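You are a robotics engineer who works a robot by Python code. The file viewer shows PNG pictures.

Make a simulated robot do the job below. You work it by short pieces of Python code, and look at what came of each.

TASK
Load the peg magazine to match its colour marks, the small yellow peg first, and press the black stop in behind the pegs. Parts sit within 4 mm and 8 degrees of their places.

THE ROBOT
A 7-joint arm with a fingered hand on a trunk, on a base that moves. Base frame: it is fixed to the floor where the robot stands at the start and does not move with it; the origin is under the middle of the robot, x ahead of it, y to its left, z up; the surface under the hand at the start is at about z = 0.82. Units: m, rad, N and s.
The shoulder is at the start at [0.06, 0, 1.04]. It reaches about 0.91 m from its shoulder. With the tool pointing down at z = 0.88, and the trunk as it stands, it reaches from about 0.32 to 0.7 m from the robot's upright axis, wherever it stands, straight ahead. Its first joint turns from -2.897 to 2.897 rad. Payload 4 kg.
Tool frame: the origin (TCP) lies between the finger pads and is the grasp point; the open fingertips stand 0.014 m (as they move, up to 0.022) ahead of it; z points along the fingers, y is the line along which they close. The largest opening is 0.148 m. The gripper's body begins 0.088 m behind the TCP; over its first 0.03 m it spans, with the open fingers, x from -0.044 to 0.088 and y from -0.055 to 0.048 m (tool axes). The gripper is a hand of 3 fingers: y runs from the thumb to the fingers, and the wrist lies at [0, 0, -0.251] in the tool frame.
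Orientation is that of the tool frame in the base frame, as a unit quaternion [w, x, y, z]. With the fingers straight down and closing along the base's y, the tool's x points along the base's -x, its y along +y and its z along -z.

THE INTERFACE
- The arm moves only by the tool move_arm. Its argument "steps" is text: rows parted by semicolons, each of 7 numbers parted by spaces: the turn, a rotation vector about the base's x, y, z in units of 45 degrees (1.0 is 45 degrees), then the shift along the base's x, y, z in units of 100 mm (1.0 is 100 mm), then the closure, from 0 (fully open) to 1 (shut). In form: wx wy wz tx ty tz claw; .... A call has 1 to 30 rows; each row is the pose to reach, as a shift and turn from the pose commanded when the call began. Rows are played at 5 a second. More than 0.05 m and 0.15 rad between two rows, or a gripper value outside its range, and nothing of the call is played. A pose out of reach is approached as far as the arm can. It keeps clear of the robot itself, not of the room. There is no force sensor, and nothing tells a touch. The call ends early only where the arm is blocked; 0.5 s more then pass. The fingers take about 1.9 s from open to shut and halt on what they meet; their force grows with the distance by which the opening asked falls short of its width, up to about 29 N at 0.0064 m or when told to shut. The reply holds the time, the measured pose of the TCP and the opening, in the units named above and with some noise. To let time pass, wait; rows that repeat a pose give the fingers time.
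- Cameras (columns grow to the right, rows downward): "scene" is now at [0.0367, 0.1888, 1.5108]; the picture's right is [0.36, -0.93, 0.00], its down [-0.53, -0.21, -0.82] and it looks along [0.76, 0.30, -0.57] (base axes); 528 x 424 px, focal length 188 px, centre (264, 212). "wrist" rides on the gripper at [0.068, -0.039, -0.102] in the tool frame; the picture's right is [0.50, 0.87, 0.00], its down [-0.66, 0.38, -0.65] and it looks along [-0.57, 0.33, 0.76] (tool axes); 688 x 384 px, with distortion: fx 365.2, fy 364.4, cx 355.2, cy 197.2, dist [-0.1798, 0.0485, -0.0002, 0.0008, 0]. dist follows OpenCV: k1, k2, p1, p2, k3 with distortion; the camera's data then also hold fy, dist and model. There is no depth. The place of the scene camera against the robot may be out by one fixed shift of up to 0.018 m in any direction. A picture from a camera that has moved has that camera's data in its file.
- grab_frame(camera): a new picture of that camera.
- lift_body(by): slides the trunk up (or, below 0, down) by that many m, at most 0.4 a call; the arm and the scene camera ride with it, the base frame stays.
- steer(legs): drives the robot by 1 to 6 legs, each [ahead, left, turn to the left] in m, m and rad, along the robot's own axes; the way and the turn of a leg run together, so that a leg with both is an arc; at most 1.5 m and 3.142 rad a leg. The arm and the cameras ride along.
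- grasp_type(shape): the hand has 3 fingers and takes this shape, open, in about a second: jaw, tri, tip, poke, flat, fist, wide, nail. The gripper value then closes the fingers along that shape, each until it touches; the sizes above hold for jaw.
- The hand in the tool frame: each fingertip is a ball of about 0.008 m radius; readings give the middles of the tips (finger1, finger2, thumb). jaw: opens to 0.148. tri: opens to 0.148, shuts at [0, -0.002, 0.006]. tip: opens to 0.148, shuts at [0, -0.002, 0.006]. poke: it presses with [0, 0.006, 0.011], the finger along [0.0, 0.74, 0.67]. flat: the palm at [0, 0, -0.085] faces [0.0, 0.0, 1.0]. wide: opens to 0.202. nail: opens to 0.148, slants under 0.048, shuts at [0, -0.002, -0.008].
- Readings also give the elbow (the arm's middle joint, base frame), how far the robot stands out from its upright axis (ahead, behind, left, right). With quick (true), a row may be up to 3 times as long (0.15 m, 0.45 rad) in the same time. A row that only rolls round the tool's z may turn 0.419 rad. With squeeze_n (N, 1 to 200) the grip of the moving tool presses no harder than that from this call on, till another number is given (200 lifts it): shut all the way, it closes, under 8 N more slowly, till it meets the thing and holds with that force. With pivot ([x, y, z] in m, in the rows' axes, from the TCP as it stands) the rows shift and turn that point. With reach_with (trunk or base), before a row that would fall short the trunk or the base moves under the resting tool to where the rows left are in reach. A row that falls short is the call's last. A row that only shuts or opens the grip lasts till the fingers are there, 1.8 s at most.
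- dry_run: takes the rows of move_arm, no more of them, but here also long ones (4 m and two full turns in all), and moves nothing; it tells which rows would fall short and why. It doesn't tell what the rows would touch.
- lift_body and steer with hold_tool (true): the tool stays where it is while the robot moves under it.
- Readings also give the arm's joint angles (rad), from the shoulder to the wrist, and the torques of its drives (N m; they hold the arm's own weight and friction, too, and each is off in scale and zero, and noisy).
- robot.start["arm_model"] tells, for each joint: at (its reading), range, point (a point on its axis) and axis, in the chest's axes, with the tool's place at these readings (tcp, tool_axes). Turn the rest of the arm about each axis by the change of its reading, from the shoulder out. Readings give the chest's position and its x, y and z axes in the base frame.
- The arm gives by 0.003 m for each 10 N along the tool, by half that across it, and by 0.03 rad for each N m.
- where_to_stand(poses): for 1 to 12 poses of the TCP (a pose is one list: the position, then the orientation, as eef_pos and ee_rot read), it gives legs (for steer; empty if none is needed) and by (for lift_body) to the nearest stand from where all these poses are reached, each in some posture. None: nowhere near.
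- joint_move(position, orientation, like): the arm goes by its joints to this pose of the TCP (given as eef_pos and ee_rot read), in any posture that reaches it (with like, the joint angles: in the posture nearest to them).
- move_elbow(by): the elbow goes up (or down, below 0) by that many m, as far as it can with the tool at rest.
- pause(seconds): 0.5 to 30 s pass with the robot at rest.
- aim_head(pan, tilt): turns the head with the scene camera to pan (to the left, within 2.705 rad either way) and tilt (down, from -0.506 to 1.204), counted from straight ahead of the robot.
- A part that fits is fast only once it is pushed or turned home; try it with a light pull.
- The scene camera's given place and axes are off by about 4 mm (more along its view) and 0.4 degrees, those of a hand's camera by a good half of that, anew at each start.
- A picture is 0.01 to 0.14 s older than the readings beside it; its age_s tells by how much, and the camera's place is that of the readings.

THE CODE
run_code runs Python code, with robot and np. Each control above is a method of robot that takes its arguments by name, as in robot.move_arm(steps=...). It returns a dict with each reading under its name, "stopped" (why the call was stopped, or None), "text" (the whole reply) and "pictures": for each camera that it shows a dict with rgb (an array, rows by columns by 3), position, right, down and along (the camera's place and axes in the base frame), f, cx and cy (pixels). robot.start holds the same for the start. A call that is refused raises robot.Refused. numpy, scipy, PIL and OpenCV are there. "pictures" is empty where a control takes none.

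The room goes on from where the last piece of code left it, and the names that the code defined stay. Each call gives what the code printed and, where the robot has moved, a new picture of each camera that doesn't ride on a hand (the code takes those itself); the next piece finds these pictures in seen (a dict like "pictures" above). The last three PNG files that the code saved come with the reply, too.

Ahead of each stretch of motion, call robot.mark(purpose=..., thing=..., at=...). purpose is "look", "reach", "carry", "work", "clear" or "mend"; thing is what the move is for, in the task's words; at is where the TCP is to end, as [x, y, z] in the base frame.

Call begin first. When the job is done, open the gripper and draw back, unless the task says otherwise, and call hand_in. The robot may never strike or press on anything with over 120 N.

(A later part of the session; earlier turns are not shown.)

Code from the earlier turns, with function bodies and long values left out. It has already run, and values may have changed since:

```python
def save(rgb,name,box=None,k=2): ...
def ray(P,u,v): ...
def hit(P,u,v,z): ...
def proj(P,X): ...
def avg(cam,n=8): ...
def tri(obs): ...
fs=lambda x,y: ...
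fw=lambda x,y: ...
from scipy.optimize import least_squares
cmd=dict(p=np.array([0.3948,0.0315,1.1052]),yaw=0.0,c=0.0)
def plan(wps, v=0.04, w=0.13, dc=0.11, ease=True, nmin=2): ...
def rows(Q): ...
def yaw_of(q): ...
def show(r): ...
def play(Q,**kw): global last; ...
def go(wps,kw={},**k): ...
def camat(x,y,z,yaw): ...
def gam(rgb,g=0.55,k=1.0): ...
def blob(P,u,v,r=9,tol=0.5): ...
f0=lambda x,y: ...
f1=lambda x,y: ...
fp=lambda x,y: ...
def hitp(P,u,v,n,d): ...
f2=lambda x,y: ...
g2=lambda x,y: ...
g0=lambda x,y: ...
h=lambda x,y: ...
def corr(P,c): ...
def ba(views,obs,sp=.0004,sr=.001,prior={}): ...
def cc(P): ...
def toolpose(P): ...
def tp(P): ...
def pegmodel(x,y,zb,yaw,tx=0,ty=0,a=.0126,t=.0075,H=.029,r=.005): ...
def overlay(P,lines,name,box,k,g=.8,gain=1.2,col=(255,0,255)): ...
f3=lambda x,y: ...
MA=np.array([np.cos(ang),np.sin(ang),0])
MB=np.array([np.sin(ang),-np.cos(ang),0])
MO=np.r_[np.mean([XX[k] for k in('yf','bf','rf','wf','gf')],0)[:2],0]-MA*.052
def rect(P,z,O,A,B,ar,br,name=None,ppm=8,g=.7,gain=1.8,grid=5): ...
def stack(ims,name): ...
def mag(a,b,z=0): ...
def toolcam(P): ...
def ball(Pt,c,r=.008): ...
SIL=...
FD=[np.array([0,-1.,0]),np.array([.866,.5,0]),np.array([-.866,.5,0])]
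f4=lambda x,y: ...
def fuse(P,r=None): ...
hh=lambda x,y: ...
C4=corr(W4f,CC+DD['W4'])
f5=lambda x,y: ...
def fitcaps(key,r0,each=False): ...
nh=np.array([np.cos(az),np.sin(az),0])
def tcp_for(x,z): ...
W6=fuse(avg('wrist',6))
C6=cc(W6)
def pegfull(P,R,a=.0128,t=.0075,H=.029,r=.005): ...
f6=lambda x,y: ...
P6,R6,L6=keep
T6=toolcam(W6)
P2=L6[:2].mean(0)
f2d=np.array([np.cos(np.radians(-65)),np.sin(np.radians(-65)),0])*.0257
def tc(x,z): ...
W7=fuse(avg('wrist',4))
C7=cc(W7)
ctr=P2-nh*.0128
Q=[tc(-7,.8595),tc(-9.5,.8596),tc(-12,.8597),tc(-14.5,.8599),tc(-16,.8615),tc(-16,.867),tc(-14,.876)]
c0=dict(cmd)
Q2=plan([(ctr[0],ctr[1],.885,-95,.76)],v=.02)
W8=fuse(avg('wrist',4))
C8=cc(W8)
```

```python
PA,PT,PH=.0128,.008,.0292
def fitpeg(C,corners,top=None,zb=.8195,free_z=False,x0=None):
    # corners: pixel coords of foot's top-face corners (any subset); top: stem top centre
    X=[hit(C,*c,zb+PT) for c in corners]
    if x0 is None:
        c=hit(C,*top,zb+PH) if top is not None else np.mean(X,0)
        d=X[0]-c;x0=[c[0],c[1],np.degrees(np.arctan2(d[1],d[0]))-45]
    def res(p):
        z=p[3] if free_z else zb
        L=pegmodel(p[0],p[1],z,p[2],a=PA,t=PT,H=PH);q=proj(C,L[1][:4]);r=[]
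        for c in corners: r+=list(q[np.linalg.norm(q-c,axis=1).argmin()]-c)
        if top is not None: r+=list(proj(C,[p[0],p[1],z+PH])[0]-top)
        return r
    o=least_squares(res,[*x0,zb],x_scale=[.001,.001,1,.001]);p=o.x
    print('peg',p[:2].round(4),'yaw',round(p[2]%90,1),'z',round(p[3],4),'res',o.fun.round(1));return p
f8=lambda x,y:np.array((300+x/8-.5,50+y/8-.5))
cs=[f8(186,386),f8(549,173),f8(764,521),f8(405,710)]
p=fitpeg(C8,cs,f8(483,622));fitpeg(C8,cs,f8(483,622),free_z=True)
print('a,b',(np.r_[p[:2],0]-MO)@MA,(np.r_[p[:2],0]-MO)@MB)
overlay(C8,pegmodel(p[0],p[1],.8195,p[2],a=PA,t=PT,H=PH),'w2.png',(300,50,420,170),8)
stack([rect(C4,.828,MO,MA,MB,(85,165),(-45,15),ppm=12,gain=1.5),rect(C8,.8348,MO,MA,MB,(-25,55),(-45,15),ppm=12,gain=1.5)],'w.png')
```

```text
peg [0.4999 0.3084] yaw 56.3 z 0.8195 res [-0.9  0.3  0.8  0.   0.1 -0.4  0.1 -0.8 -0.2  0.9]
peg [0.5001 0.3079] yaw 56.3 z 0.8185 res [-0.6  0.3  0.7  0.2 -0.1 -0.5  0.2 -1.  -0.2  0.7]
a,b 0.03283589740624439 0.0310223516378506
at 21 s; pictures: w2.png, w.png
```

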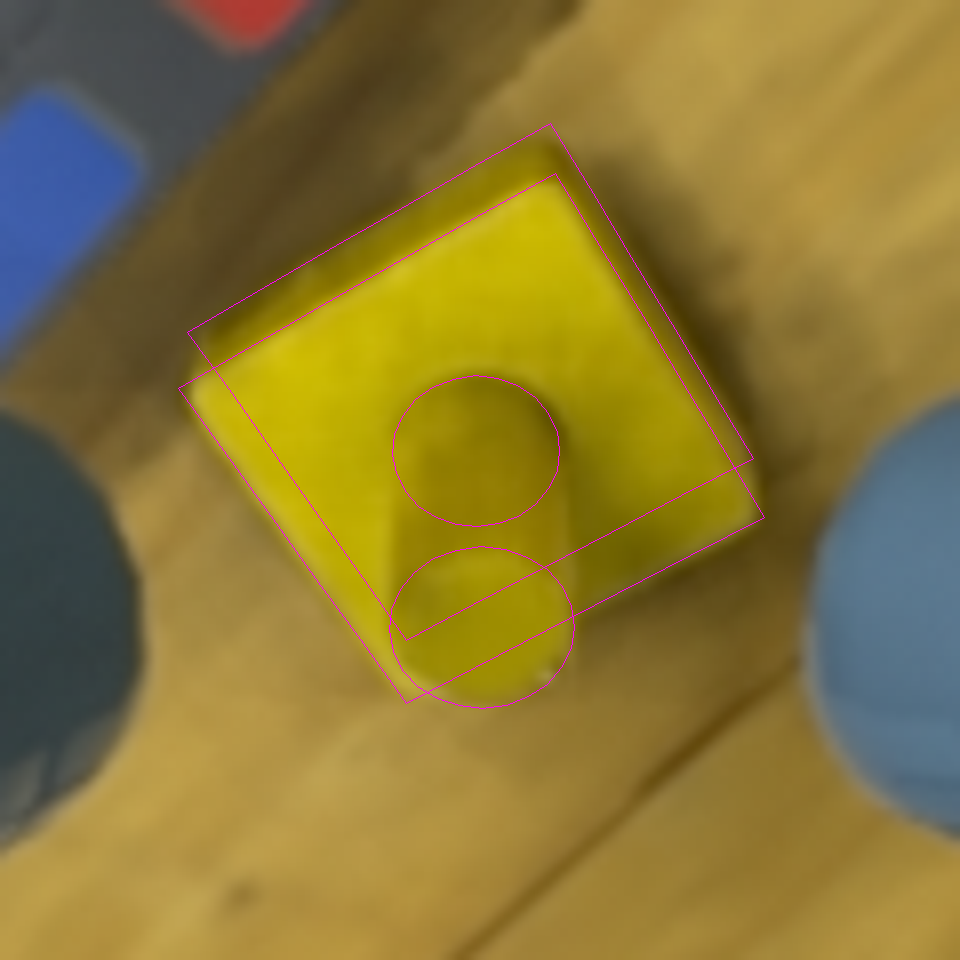

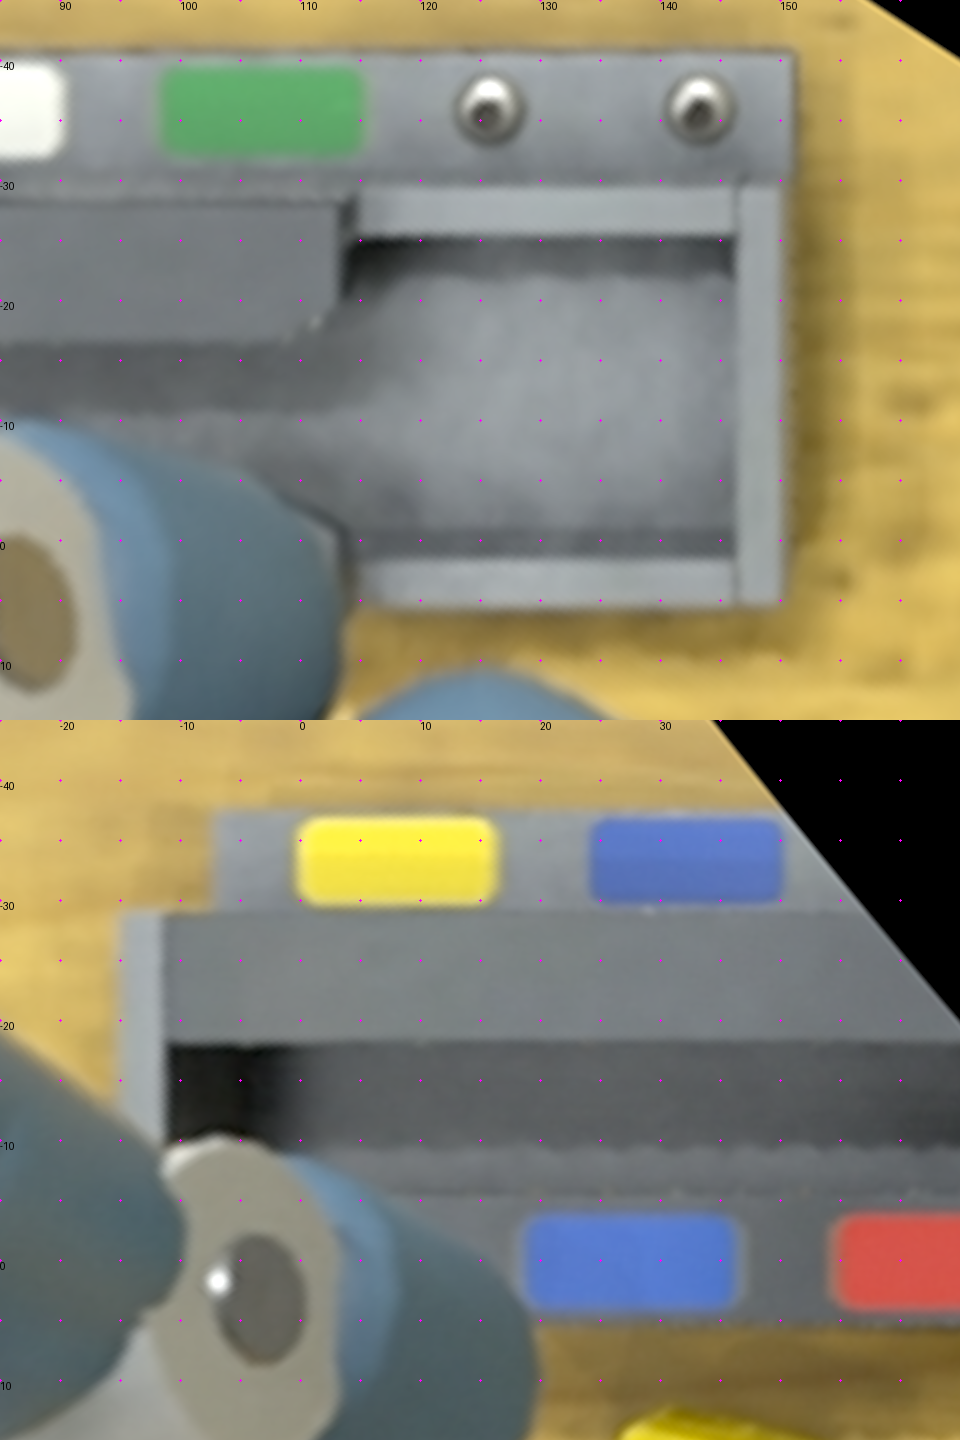

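```python
robot.mark(purpose='mend',thing='small yellow peg',at=[.5003,.3083,.8463])
Q=plan([(.5002,.3084,.868,-76.5,.76),(.5003,.3083,.8463,-75,.76)],v=.012)
Q[:,4]=.885;Q[0,4]=.82
Q=np.vstack([Q,Q[-1]]);Q[-1,4]=1
print(Q.round(4))
play(Q,squeeze_n=5)
W9=fuse(avg('wrist',4));C9=cc(W9)
overlay(C9,pegmodel(p[0],p[1],.8195,p[2],a=PA,t=PT,H=PH),'w.png',(280,80,440,240),6)
```

```text
[[  0.4989   0.3091   0.8833 -90.7849   0.82  ]
 [  0.4996   0.3087   0.8781 -82.7723   0.885 ]
 [  0.5001   0.3084   0.8709 -77.3467   0.885 ]
 [  0.5003   0.3084   0.8622 -75.7567   0.885 ]
 [  0.5003   0.3083   0.8516 -75.0822   0.885 ]
 [  0.5003   0.3083   0.8463 -75.       0.885 ]
 [  0.5003   0.3083   0.8463 -75.       1.    ]]
t 23.6 stopped None pos [0.4998, 0.3091, 0.8469] cmd [0.5003 0.3083 0.8463] yaw (np.float64(-75.13712873135349), array([-0.07, -0.09])) -75.0 grip 0.006 c 1.0
 tips [[0.0105, 0.0054, 0.0059], [-0.0098, 0.004, 0.0057], [0.0007, -0.0118, 0.0065]] q [-0.682, 0.749, -0.106, 1.464, 0.091, 0.929, 0.29] tau [0.44, -16.96, -0.9, -5.95, -0.03, 0.01, 0.06]
at 24 s; pictures: scene, w.png
```

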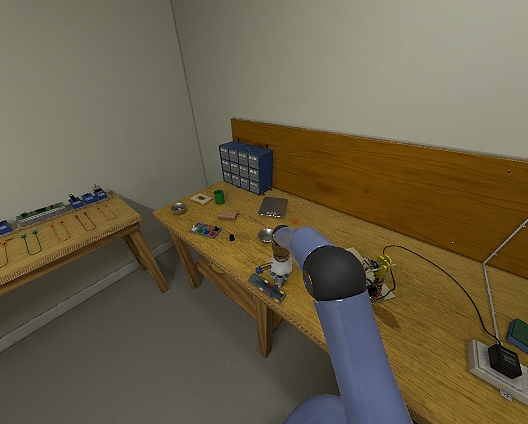

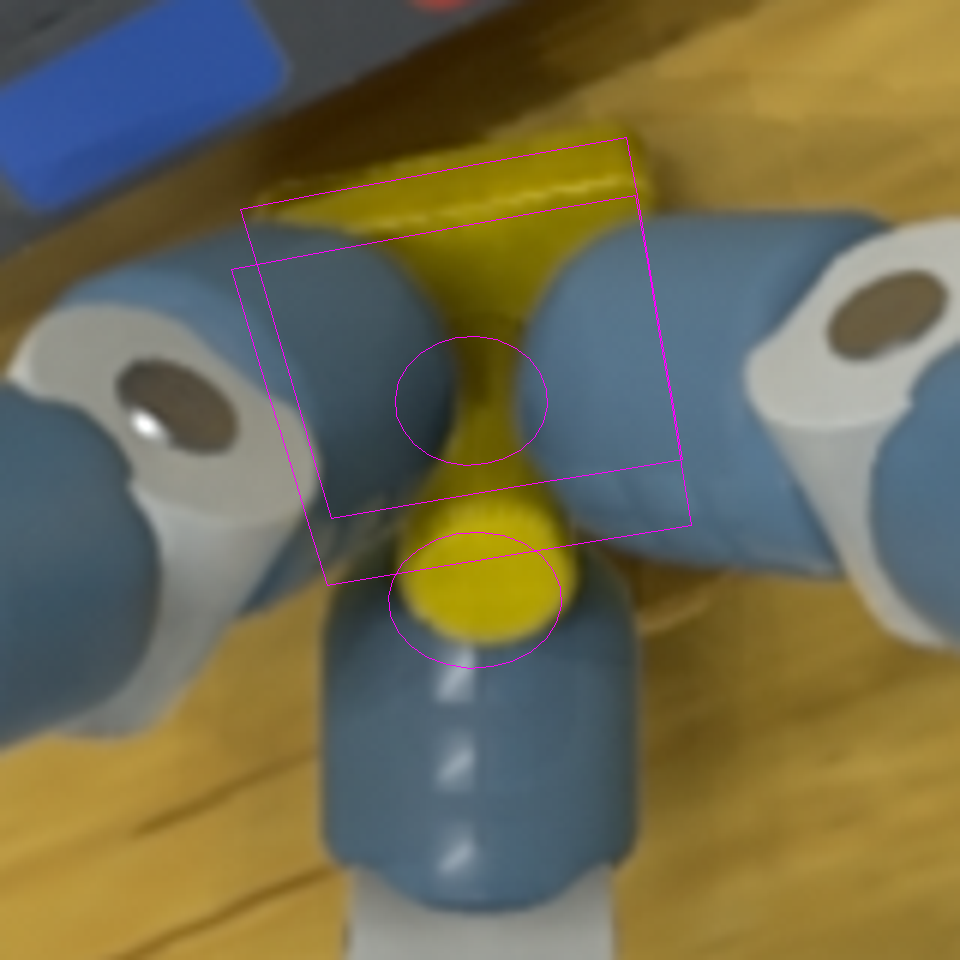

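```python
robot.mark(purpose='carry',thing='small yellow peg',at=[.5003,.3083,.8563])
play([[.5003,.3083,z,-75,1] for z in (.849,.8535,.8563)])
W10=fuse(avg('wrist',4));C10=cc(W10)
overlay(C10,pegmodel(p[0],p[1],.8295,p[2],a=PA,t=PT,H=PH),'w.png',(280,80,440,240),6)
```

```text
t 24.7 stopped None pos [0.5015, 0.3079, 0.8567] cmd [0.5003 0.3083 0.8563] yaw (np.float64(-75.13712873135349), array([-0.07, -0.09])) -75.0 grip 0.0063 c 1.0
 tips [[0.0105, 0.0054, 0.0059], [-0.0098, 0.004, 0.0057], [0.0007, -0.0118, 0.0065]] q [-0.681, 0.735, -0.106, 1.457, 0.089, 0.951, 0.291] tau [0.88, -17.51, -0.94, -5.98, -0.06, 0.05, 0.01]
at 25 s; pictures: scene, w.png
```

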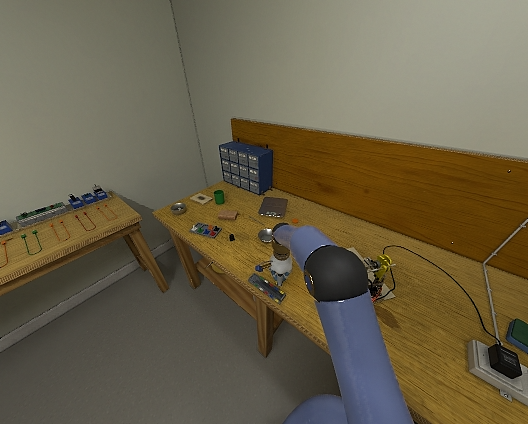

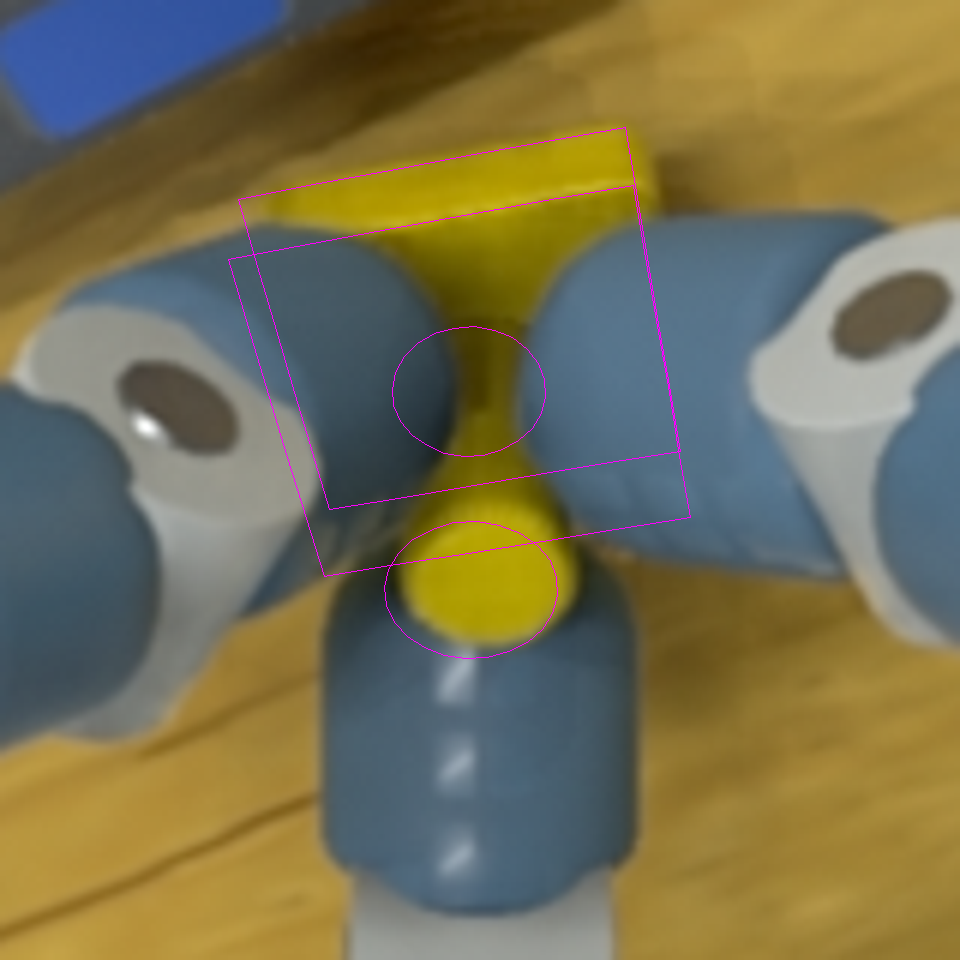

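```python
def mp(a,b,z,yaw,c): return (*mag(a,b,z),yaw,c)
robot.mark(purpose='carry',thing='small yellow peg',at=list(mag(131,-12,.852)))
go([mp(85,27,.869,-66,1),mp(126,3,.868,-59.5,1),mp(131,-11.8,.861,-58.4,1)],v=.022)
W11=fuse(avg('wrist',4));C11=cc(W11);print(tp(W11))
def pocket(z=.828,da=0,db=0): return [np.array([mag(a+da,b+db,z) for a,b in [(114.5,-25.4),(146.3,-25.4),(146.3,1.5),(114.5,1.5)]]),np.array([mag(a+da,b+db,z) for a,b in [(114.5,-29.5),(150.2,-29.5),(150.2,5.4),(114.5,5.4)]])]
q=mag(131,-12)
overlay(C11,pegmodel(q[0],q[1],.861-.0272,72.9,a=PA,t=PT,H=PH)+pocket(),'w.png',(260,40,460,220),6)
save(W11['rgb'],'w2.png',None,2)
```

```text
t 26.4 stopped None pos [0.4875, 0.4165, 0.8596] cmd [0.4877 0.4148 0.861 ] yaw (np.float64(-58.665581564713094), array([ 0., -0.])) -58.39999999999999 grip 0.0063 c 1.0
 tips [[0.0105, 0.0054, 0.0059], [-0.0098, 0.004, 0.0057], [0.0007, -0.0118, 0.0065]] q [-0.785, 0.911, -0.03, 1.105, 0.028, 1.126, 0.206] tau [0.24, -19.74, -0.38, -6.18, 0.03, -0.06, 0.06]
(array([0.4877, 0.4155, 0.8601]), np.float64(-58.56), array([-0.01, -0.11]))
at 26 s; pictures: scene, w.png, w2.png
```

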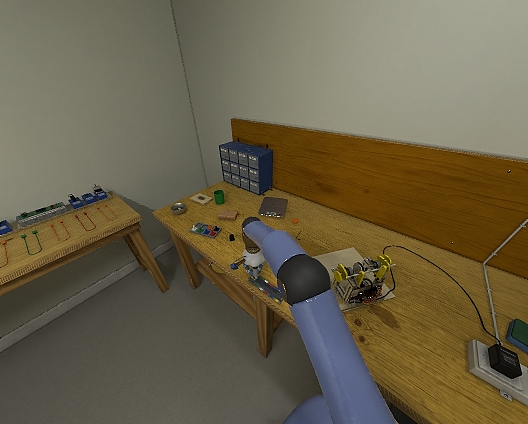

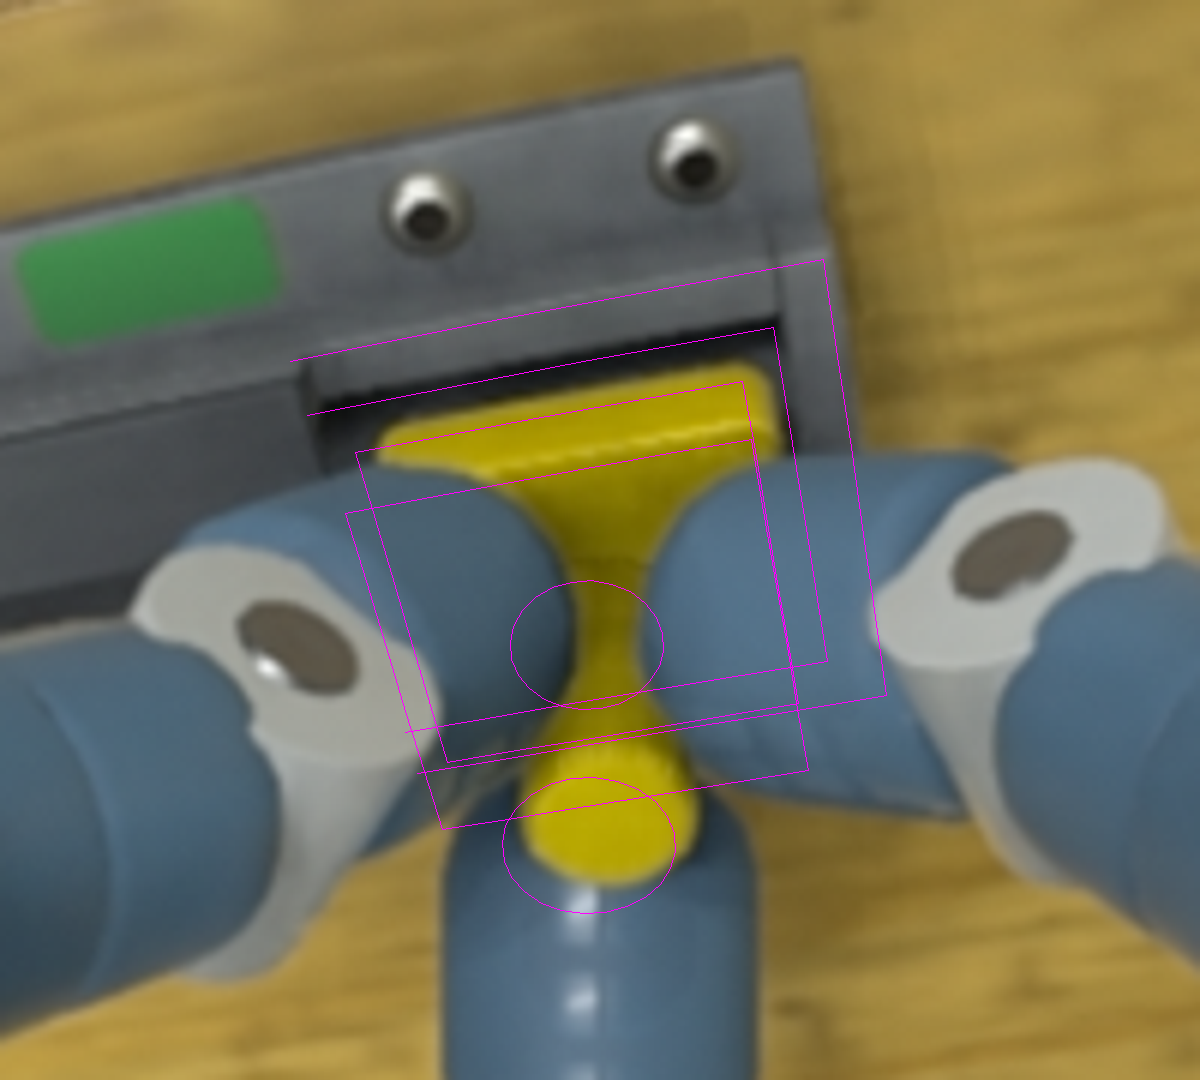

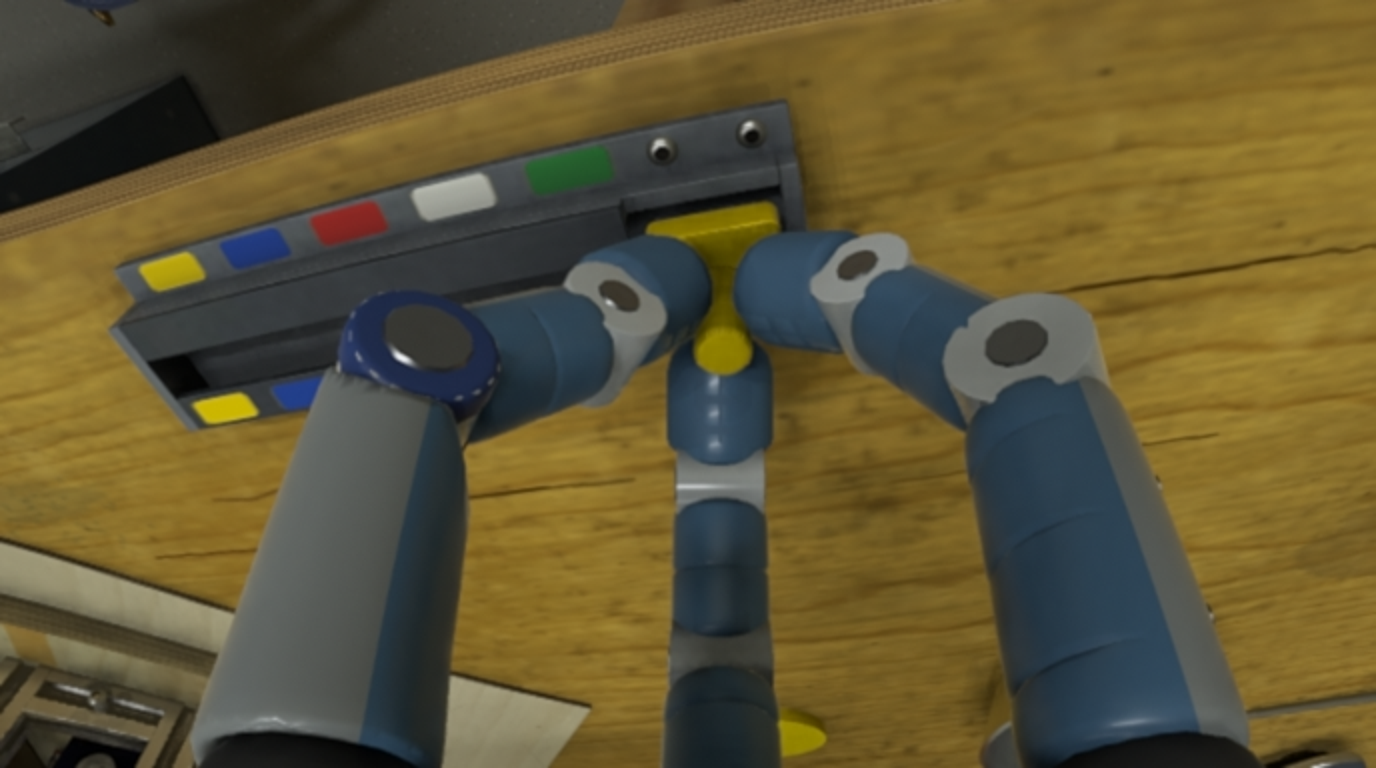

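```python
play([mp(130.8,-11.7,z,-58.4,1) for z in (.858,.8545,.852,.8508)])
W12=fuse(avg('wrist',4));C12=cc(W12);print(tp(W12))
q=mag(131,-12)
overlay(C12,pegmodel(q[0],q[1],.8508-.0272,72.9,a=PA,t=PT,H=PH)+pocket(),'w.png',(260,40,460,220),6)
```

```text
t 27.6 stopped None pos [0.488, 0.4149, 0.8497] cmd [0.4878 0.4145 0.8508] yaw (np.float64(-58.665581564713094), array([ 0., -0.])) -58.4 grip 0.0063 c 1.0
 tips [[0.0105, 0.0054, 0.0059], [-0.0098, 0.004, 0.0057], [0.0007, -0.0118, 0.0065]] q [-0.784, 0.922, -0.03, 1.112, 0.03, 1.107, 0.206] tau [0.53, -19.74, -0.53, -5.97, -0.05, -0.05, 0.04]
(array([0.4882, 0.415 , 0.8503]), np.float64(-58.68), array([ 0.03, -0.11]))
at 28 s; pictures: scene, w.png
```

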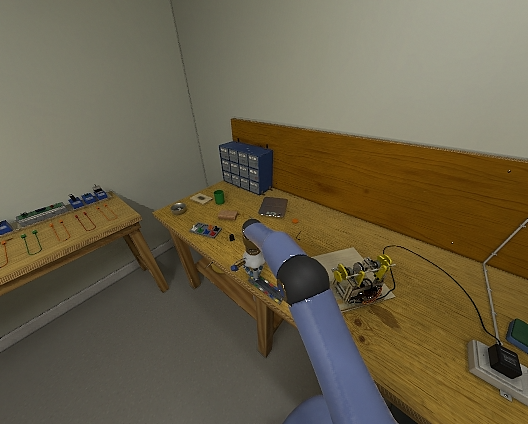

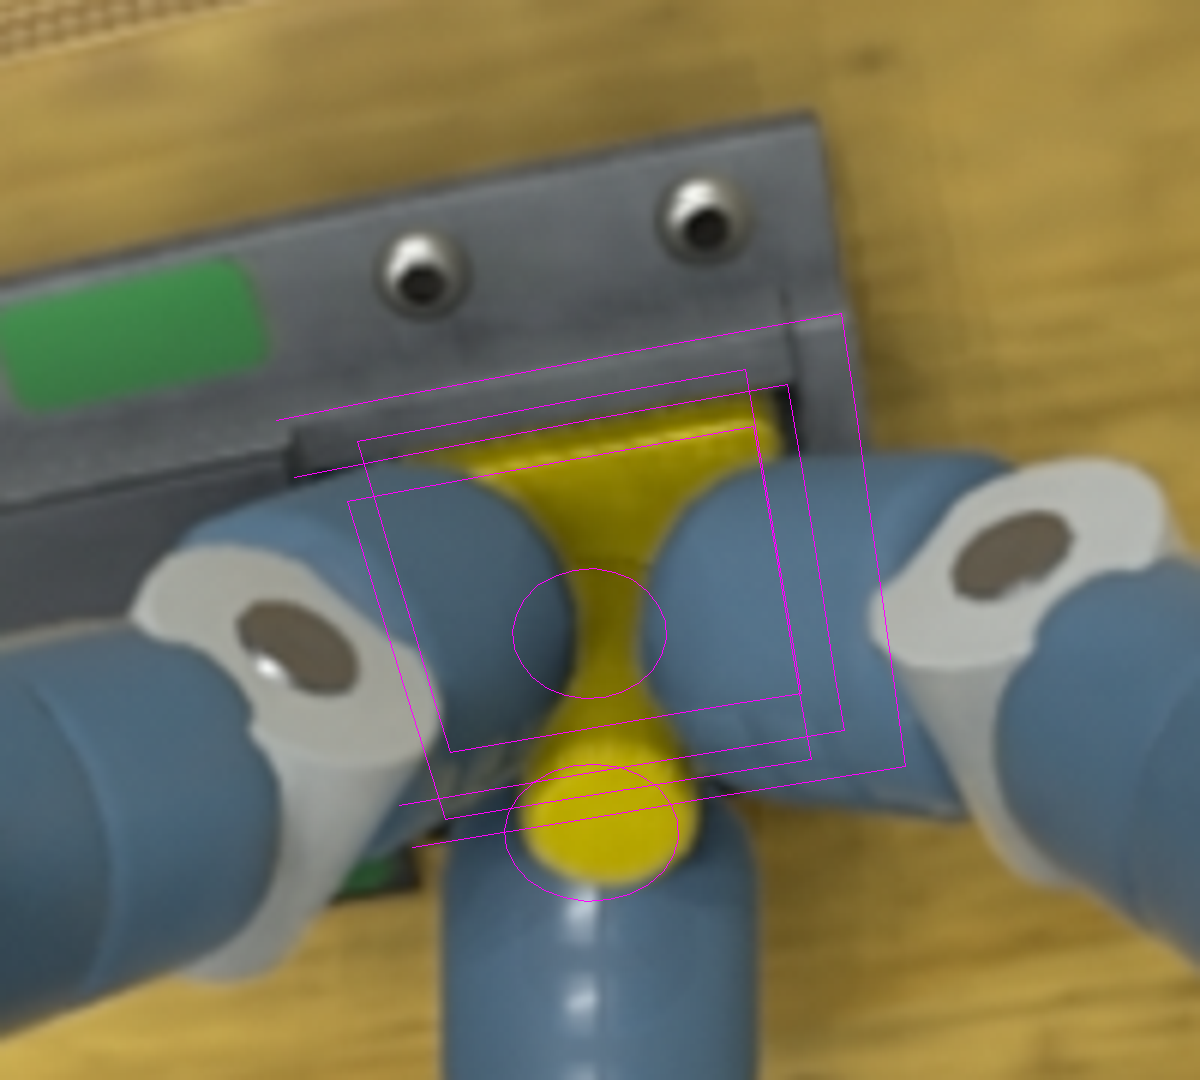

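```python
robot.mark(purpose='work',thing='small yellow peg',at=list(mag(-2,-12,.854)))
CG=.905
Q=[mp(130.8,-11.7,.8508,-58.4,CG),mp(130.8,-11.7,.852,-59,CG),mp(130,-11.8,.8537,-62,CG),mp(126,-12,.8537,-66,CG),mp(119,-12,.8537,-71,CG),mp(111,-12,.8537,-75,CG),mp(104,-12,.8537,-77,CG)]
play(Q)
W13=fuse(avg('wrist',4));C13=cc(W13);print(tp(W13))
q=mag(106.5,-12)
overlay(C13,pegmodel(q[0],q[1],.8225,72.9,a=PA,t=PT,H=PH)+pocket(),'w.png',(260,40,460,220),6)
```

```text
t 30.2 stopped None pos [0.4782, 0.3888, 0.853] cmd [0.4796 0.389  0.8537] yaw (np.float64(-77.08702790681916), array([-0.32, -0.04])) -77.0 grip 0.0115 c 0.905
 tips [[0.0113, 0.0076, 0.0065], [-0.0129, 0.0069, 0.006], [0.0004, -0.0151, 0.0056]] q [-0.808, 0.84, -0.099, 1.269, 0.082, 1.035, 0.473] tau [1.0, -17.88, -1.1, -6.11, -0.13, 0.04, -0.02]
(array([0.4792, 0.3891, 0.8533]), np.float64(-76.96), array([-0.38,  0.16]))
at 30 s; pictures: scene, w.png
```

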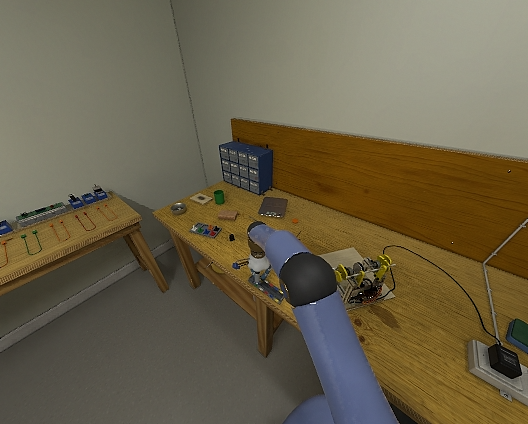

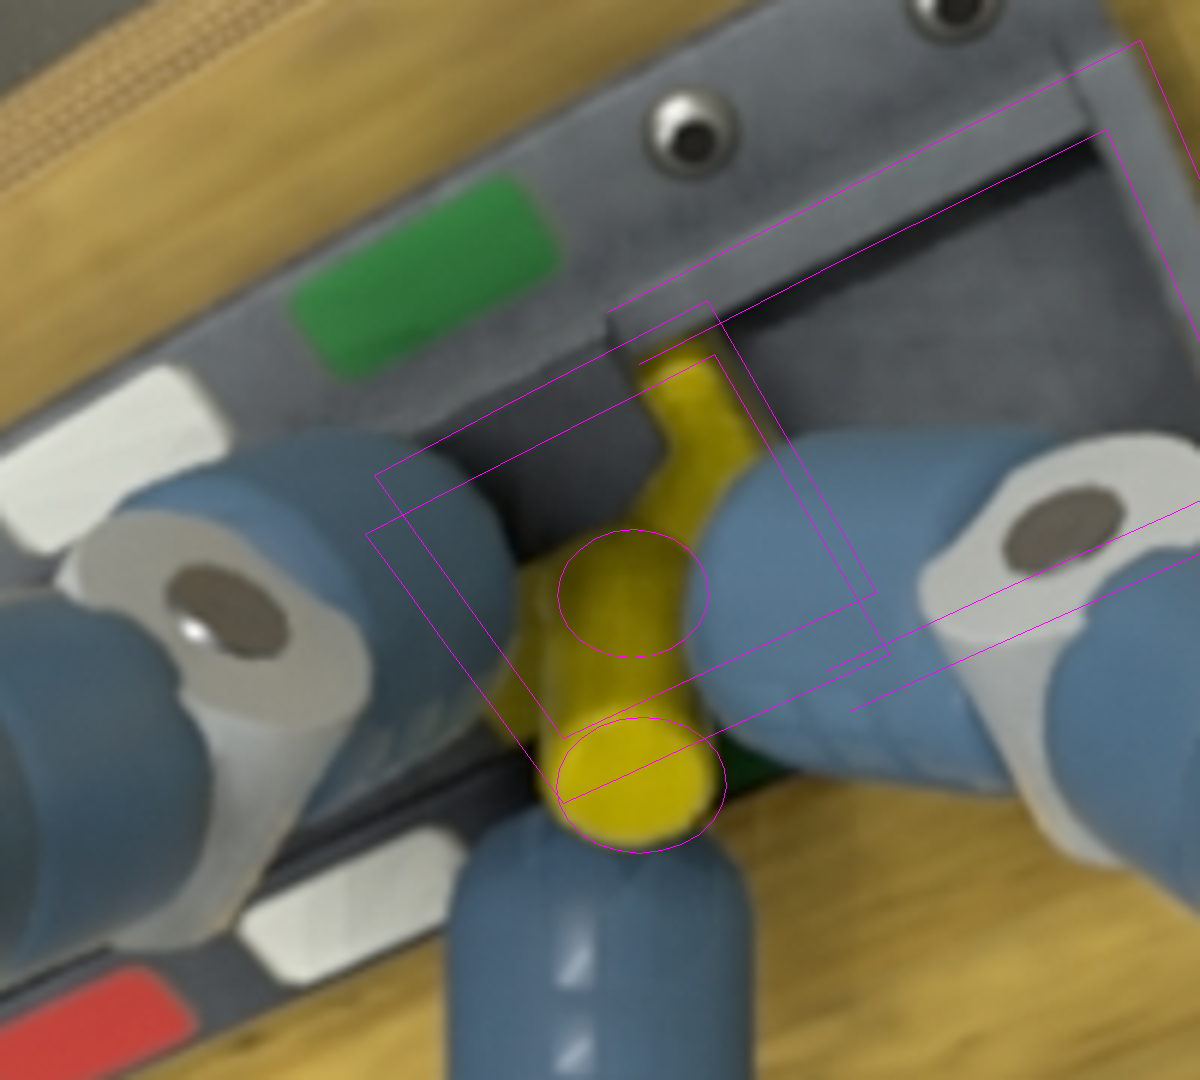

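```python
Q=plan([mp(6,-12,.8537,-77,CG)],v=.016)
Q=np.vstack([Q,mp(2,-12,.8537,-77,CG),mp(-1.2,-12,.8537,-77,CG)])
play(Q)
W14=fuse(avg('wrist',4));C14=cc(W14);print(tp(W14))
q=mag(1.4,-12)
overlay(C14,pegmodel(q[0],q[1],.8225,72.9,a=PA,t=PT,H=PH)[2:]+[np.array([mag(a,b,.8348) for a,b in [(60,-18.2),(-11.5,-18.2),(-11.5,-5.6),(60,-5.6)]])],'w.png',(260,40,460,220),6)
print('basket',hit(C6,50,40,0.1),hit(C4,80,40,0.1),tri([(C6,*hh(297,130)),(C4,*hh(320,127)),(C8,*hh(330,140))]))
print('black',hit(C11,92,38,0.1),hit(C4,163,113,.1),tri([(C11,*hh(184,76)),(C4,*hh(325,225))]))
```

```text
t 32.6 stopped None pos [0.4488, 0.2889, 0.853] cmd [0.4488 0.2884 0.8537] yaw (np.float64(-76.92611341216342), array([-0.25,  0.05])) -77.0 grip 0.0115 c 0.905
 tips [[0.0129, 0.0078, 0.0059], [-0.0129, 0.0069, 0.006], [0.0004, -0.0151, 0.0056]] q [-0.738, 0.607, -0.131, 1.712, 0.096, 0.827, 0.337] tau [0.6, -15.34, -1.1, -5.52, -0.09, 0.02, 0.07]
(array([0.4486, 0.2886, 0.8532]), np.float64(-76.93), array([-0.21,  0.05]))
basket [-0.15998505 -0.1646359   0.1       ] [ 0.02101322 -0.16898189  0.1       ] (array([0.33379564, 0.1801864 , 0.60759236]), [array([ 16.9, -16. ]), array([-23. ,  20.1]), array([  3.6, -11.1])])
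black [ 0.29540426 -0.22806898  0.1       ] [ 0.30176638 -0.23547609  0.1       ] (array([ 0.21621938, -0.64850959, -0.4319682 ]), [array([-0.2,  0. ]), array([ 0.2, -0.1])])
at 33 s; pictures: scene, w.png
```

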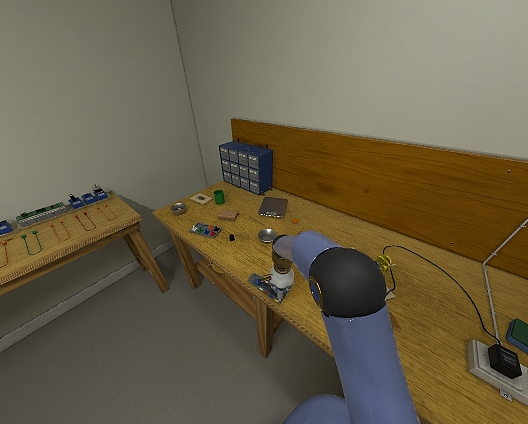

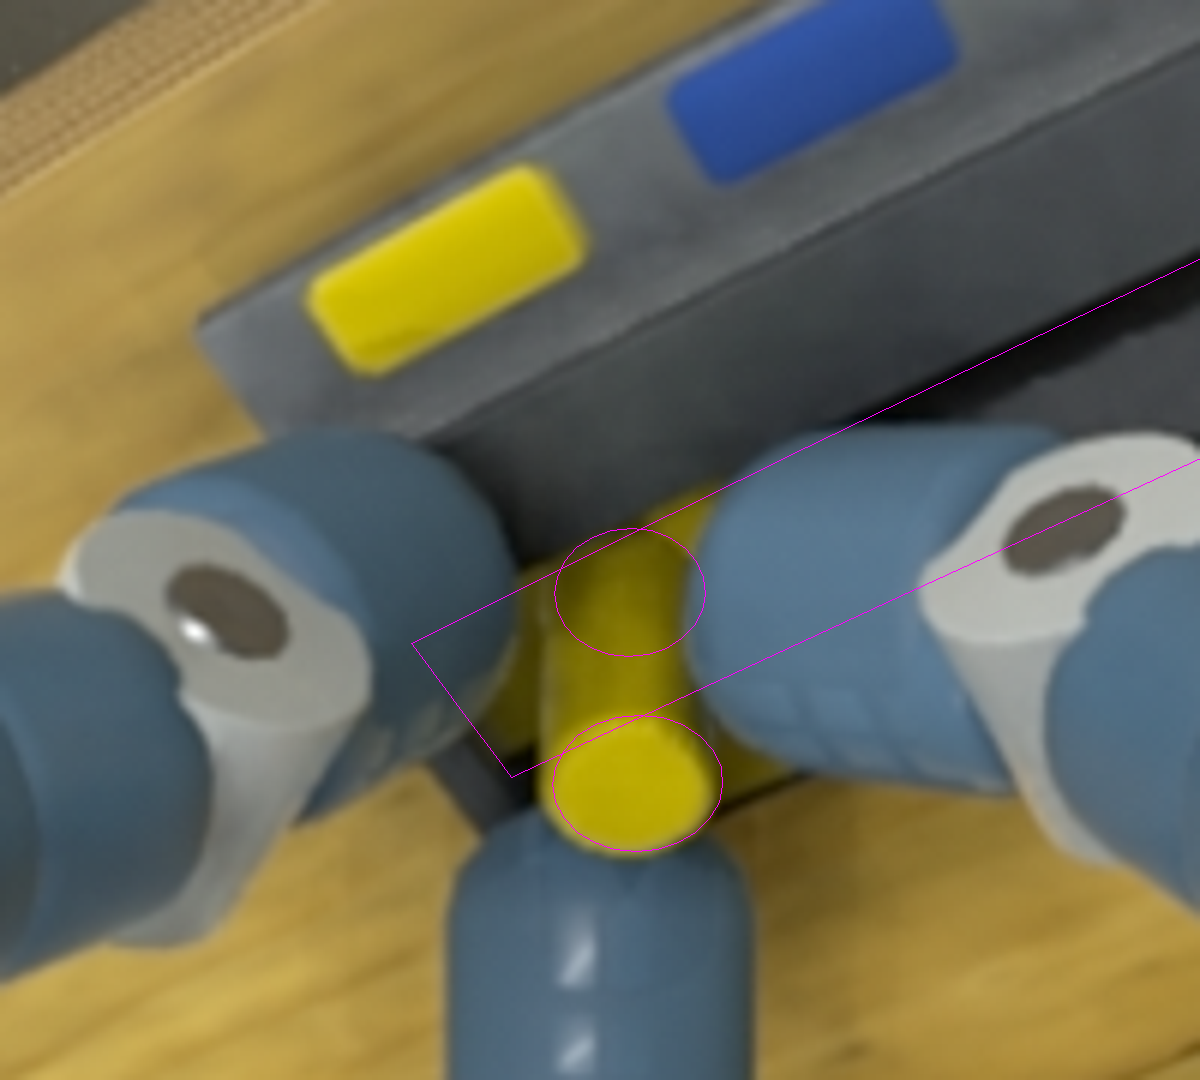

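```python
robot.mark(purpose='clear',thing='small yellow peg',at=list(mag(20,10,.96)))
Q=[mp(0,-12,.858,-77,CG),mp(.5,-12,.872,-77,.83)]
c0=dict(cmd);cmd.update(p=np.array(Q[-1][:3]),c=.83)
Q2=plan([mp(8,0,.96,-72,.35)],v=.03,dc=.11,ease=False);cmd.update(c0)
play(np.vstack([Q,Q2]))
W15=fuse(avg('wrist',4));C15=cc(W15)
robot.mark(purpose='reach',thing='blue peg',at=[.645,.835,.96])
r=robot.steer(legs=[[0.006,0.709,-0.297]]);last=r;print(r['text'])
W16=avg('wrist',6);print(tp(W16))
save(W16['rgb'],'w.png',None,2);save(W15['rgb'],'w2.png',None,2)
```

```text
t 34.5 stopped None pos [0.4619, 0.2931, 0.9605] cmd [0.4629 0.2937 0.96  ] yaw (np.float64(-71.86109227829517), array([-0.09,  0.07])) -72.0 grip 0.0782 c 0.35
 tips [[0.0407, 0.0228, 0.0055], [-0.0397, 0.0227, 0.0059], [-0.0006, -0.0481, 0.0058]] q [-0.717, 0.494, -0.119, 1.532, 0.059, 1.119, 0.271] tau [0.48, -14.35, -0.89, -6.49, -0.03, 0.01, 0.08]
time_s: 39.6
eef_pos: [0.6397, 0.8409, 0.9599]
ee_rot: [0.003, 0.701, 0.713, -0.001]
grip_width: 0.0953
shape: jaw
fingertips: [[0.0477, 0.0275, 0.006], [-0.0483, 0.0279, 0.006], [0.0001, -0.056, 0.0053]]
joint angles: [-0.717, 0.494, -0.119, 1.531, 0.059, 1.119, 0.272]
joint torques: [0.69, -15.07, -0.8, -5.89, -0.01, -0.13, 0.01]
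elbow: [0.343, 0.7549, 1.3188]
trunk travel left (down, up): [-0.475, 0.115]
robot x, y, heading: [0.1095, 0.6972, -0.297]
stands out: [0.528, 0.343, 0.375, 0.299]
chest position: [0.1111, 0.6956, 1.0404]
chest axes: [[0.9556, -0.2946, 0.0002], [0.2946, 0.9556, -0.0001], [-0.0002, 0.0002, 1.0]]
head pan, tilt: [0.372, 0.611]
(array([0.64  , 0.8414, 0.9601]), np.float64(-89.13), array([-0.13,  0.15]))
at 40 s; pictures: scene, w.png, w2.png
```

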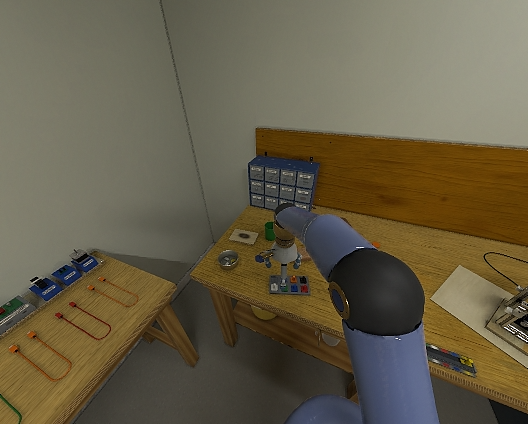

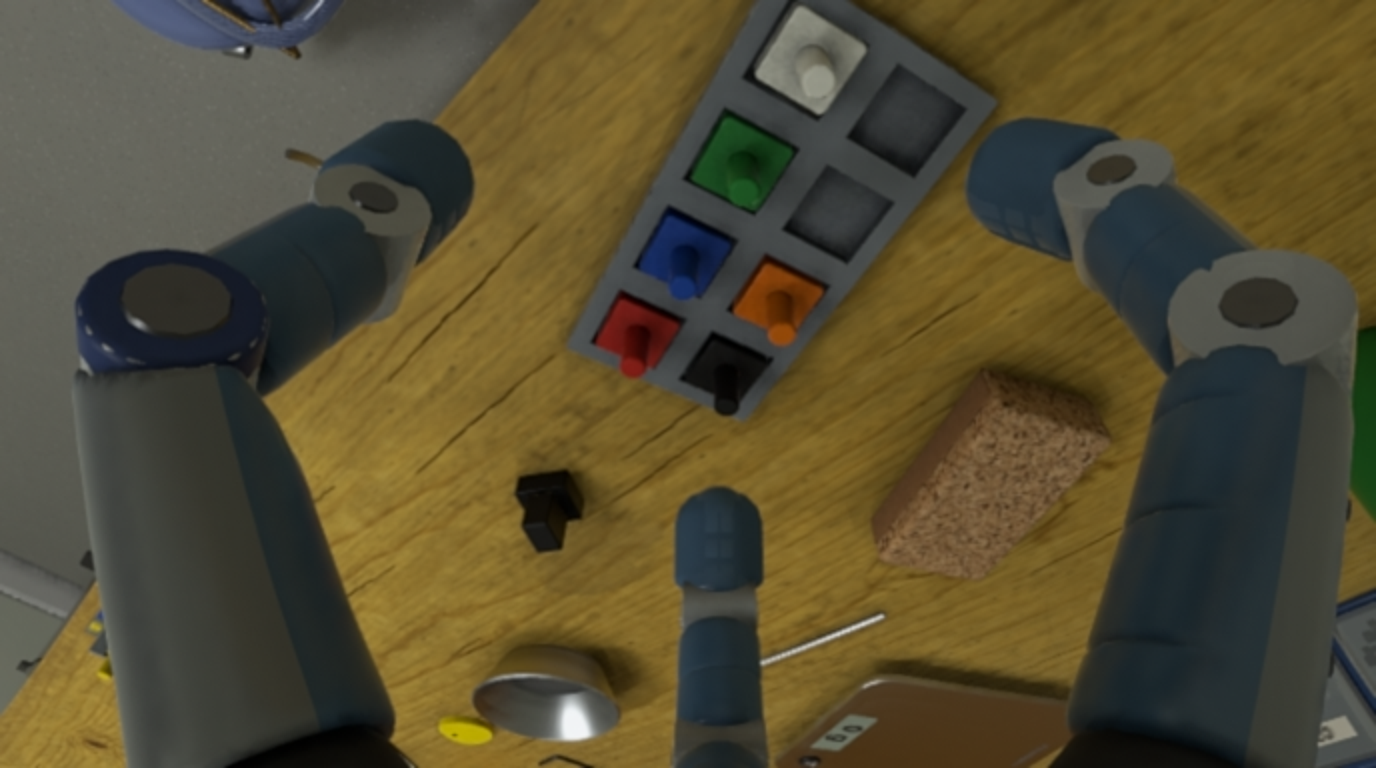

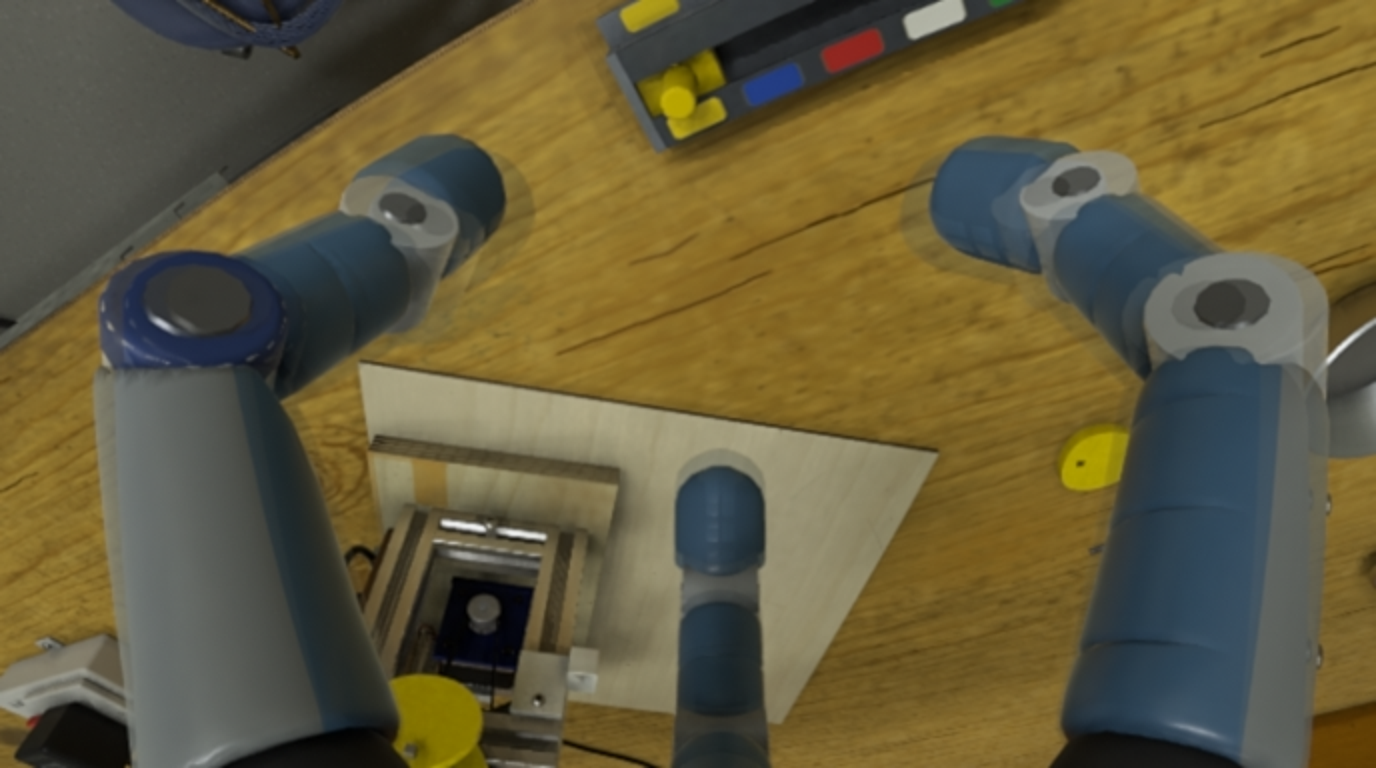

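```python
cmd.update(p=np.array([.6402,.8412,.960]),yaw=-89.1)
W16=fuse(W16);C16=cc(W16)
save(gam(W16['rgb'],.7,1.3),'w.png',(275,90,425,220),8)
save(gam(W16['rgb'],.7,1.3),'w2.png',(330,0,510,140),7)
save(gam(W16['rgb'],.5,2.0),'w3.png',(245,220,305,290),14)
```

```text
at 40 s; pictures: w.png, w2.png, w3.png
```

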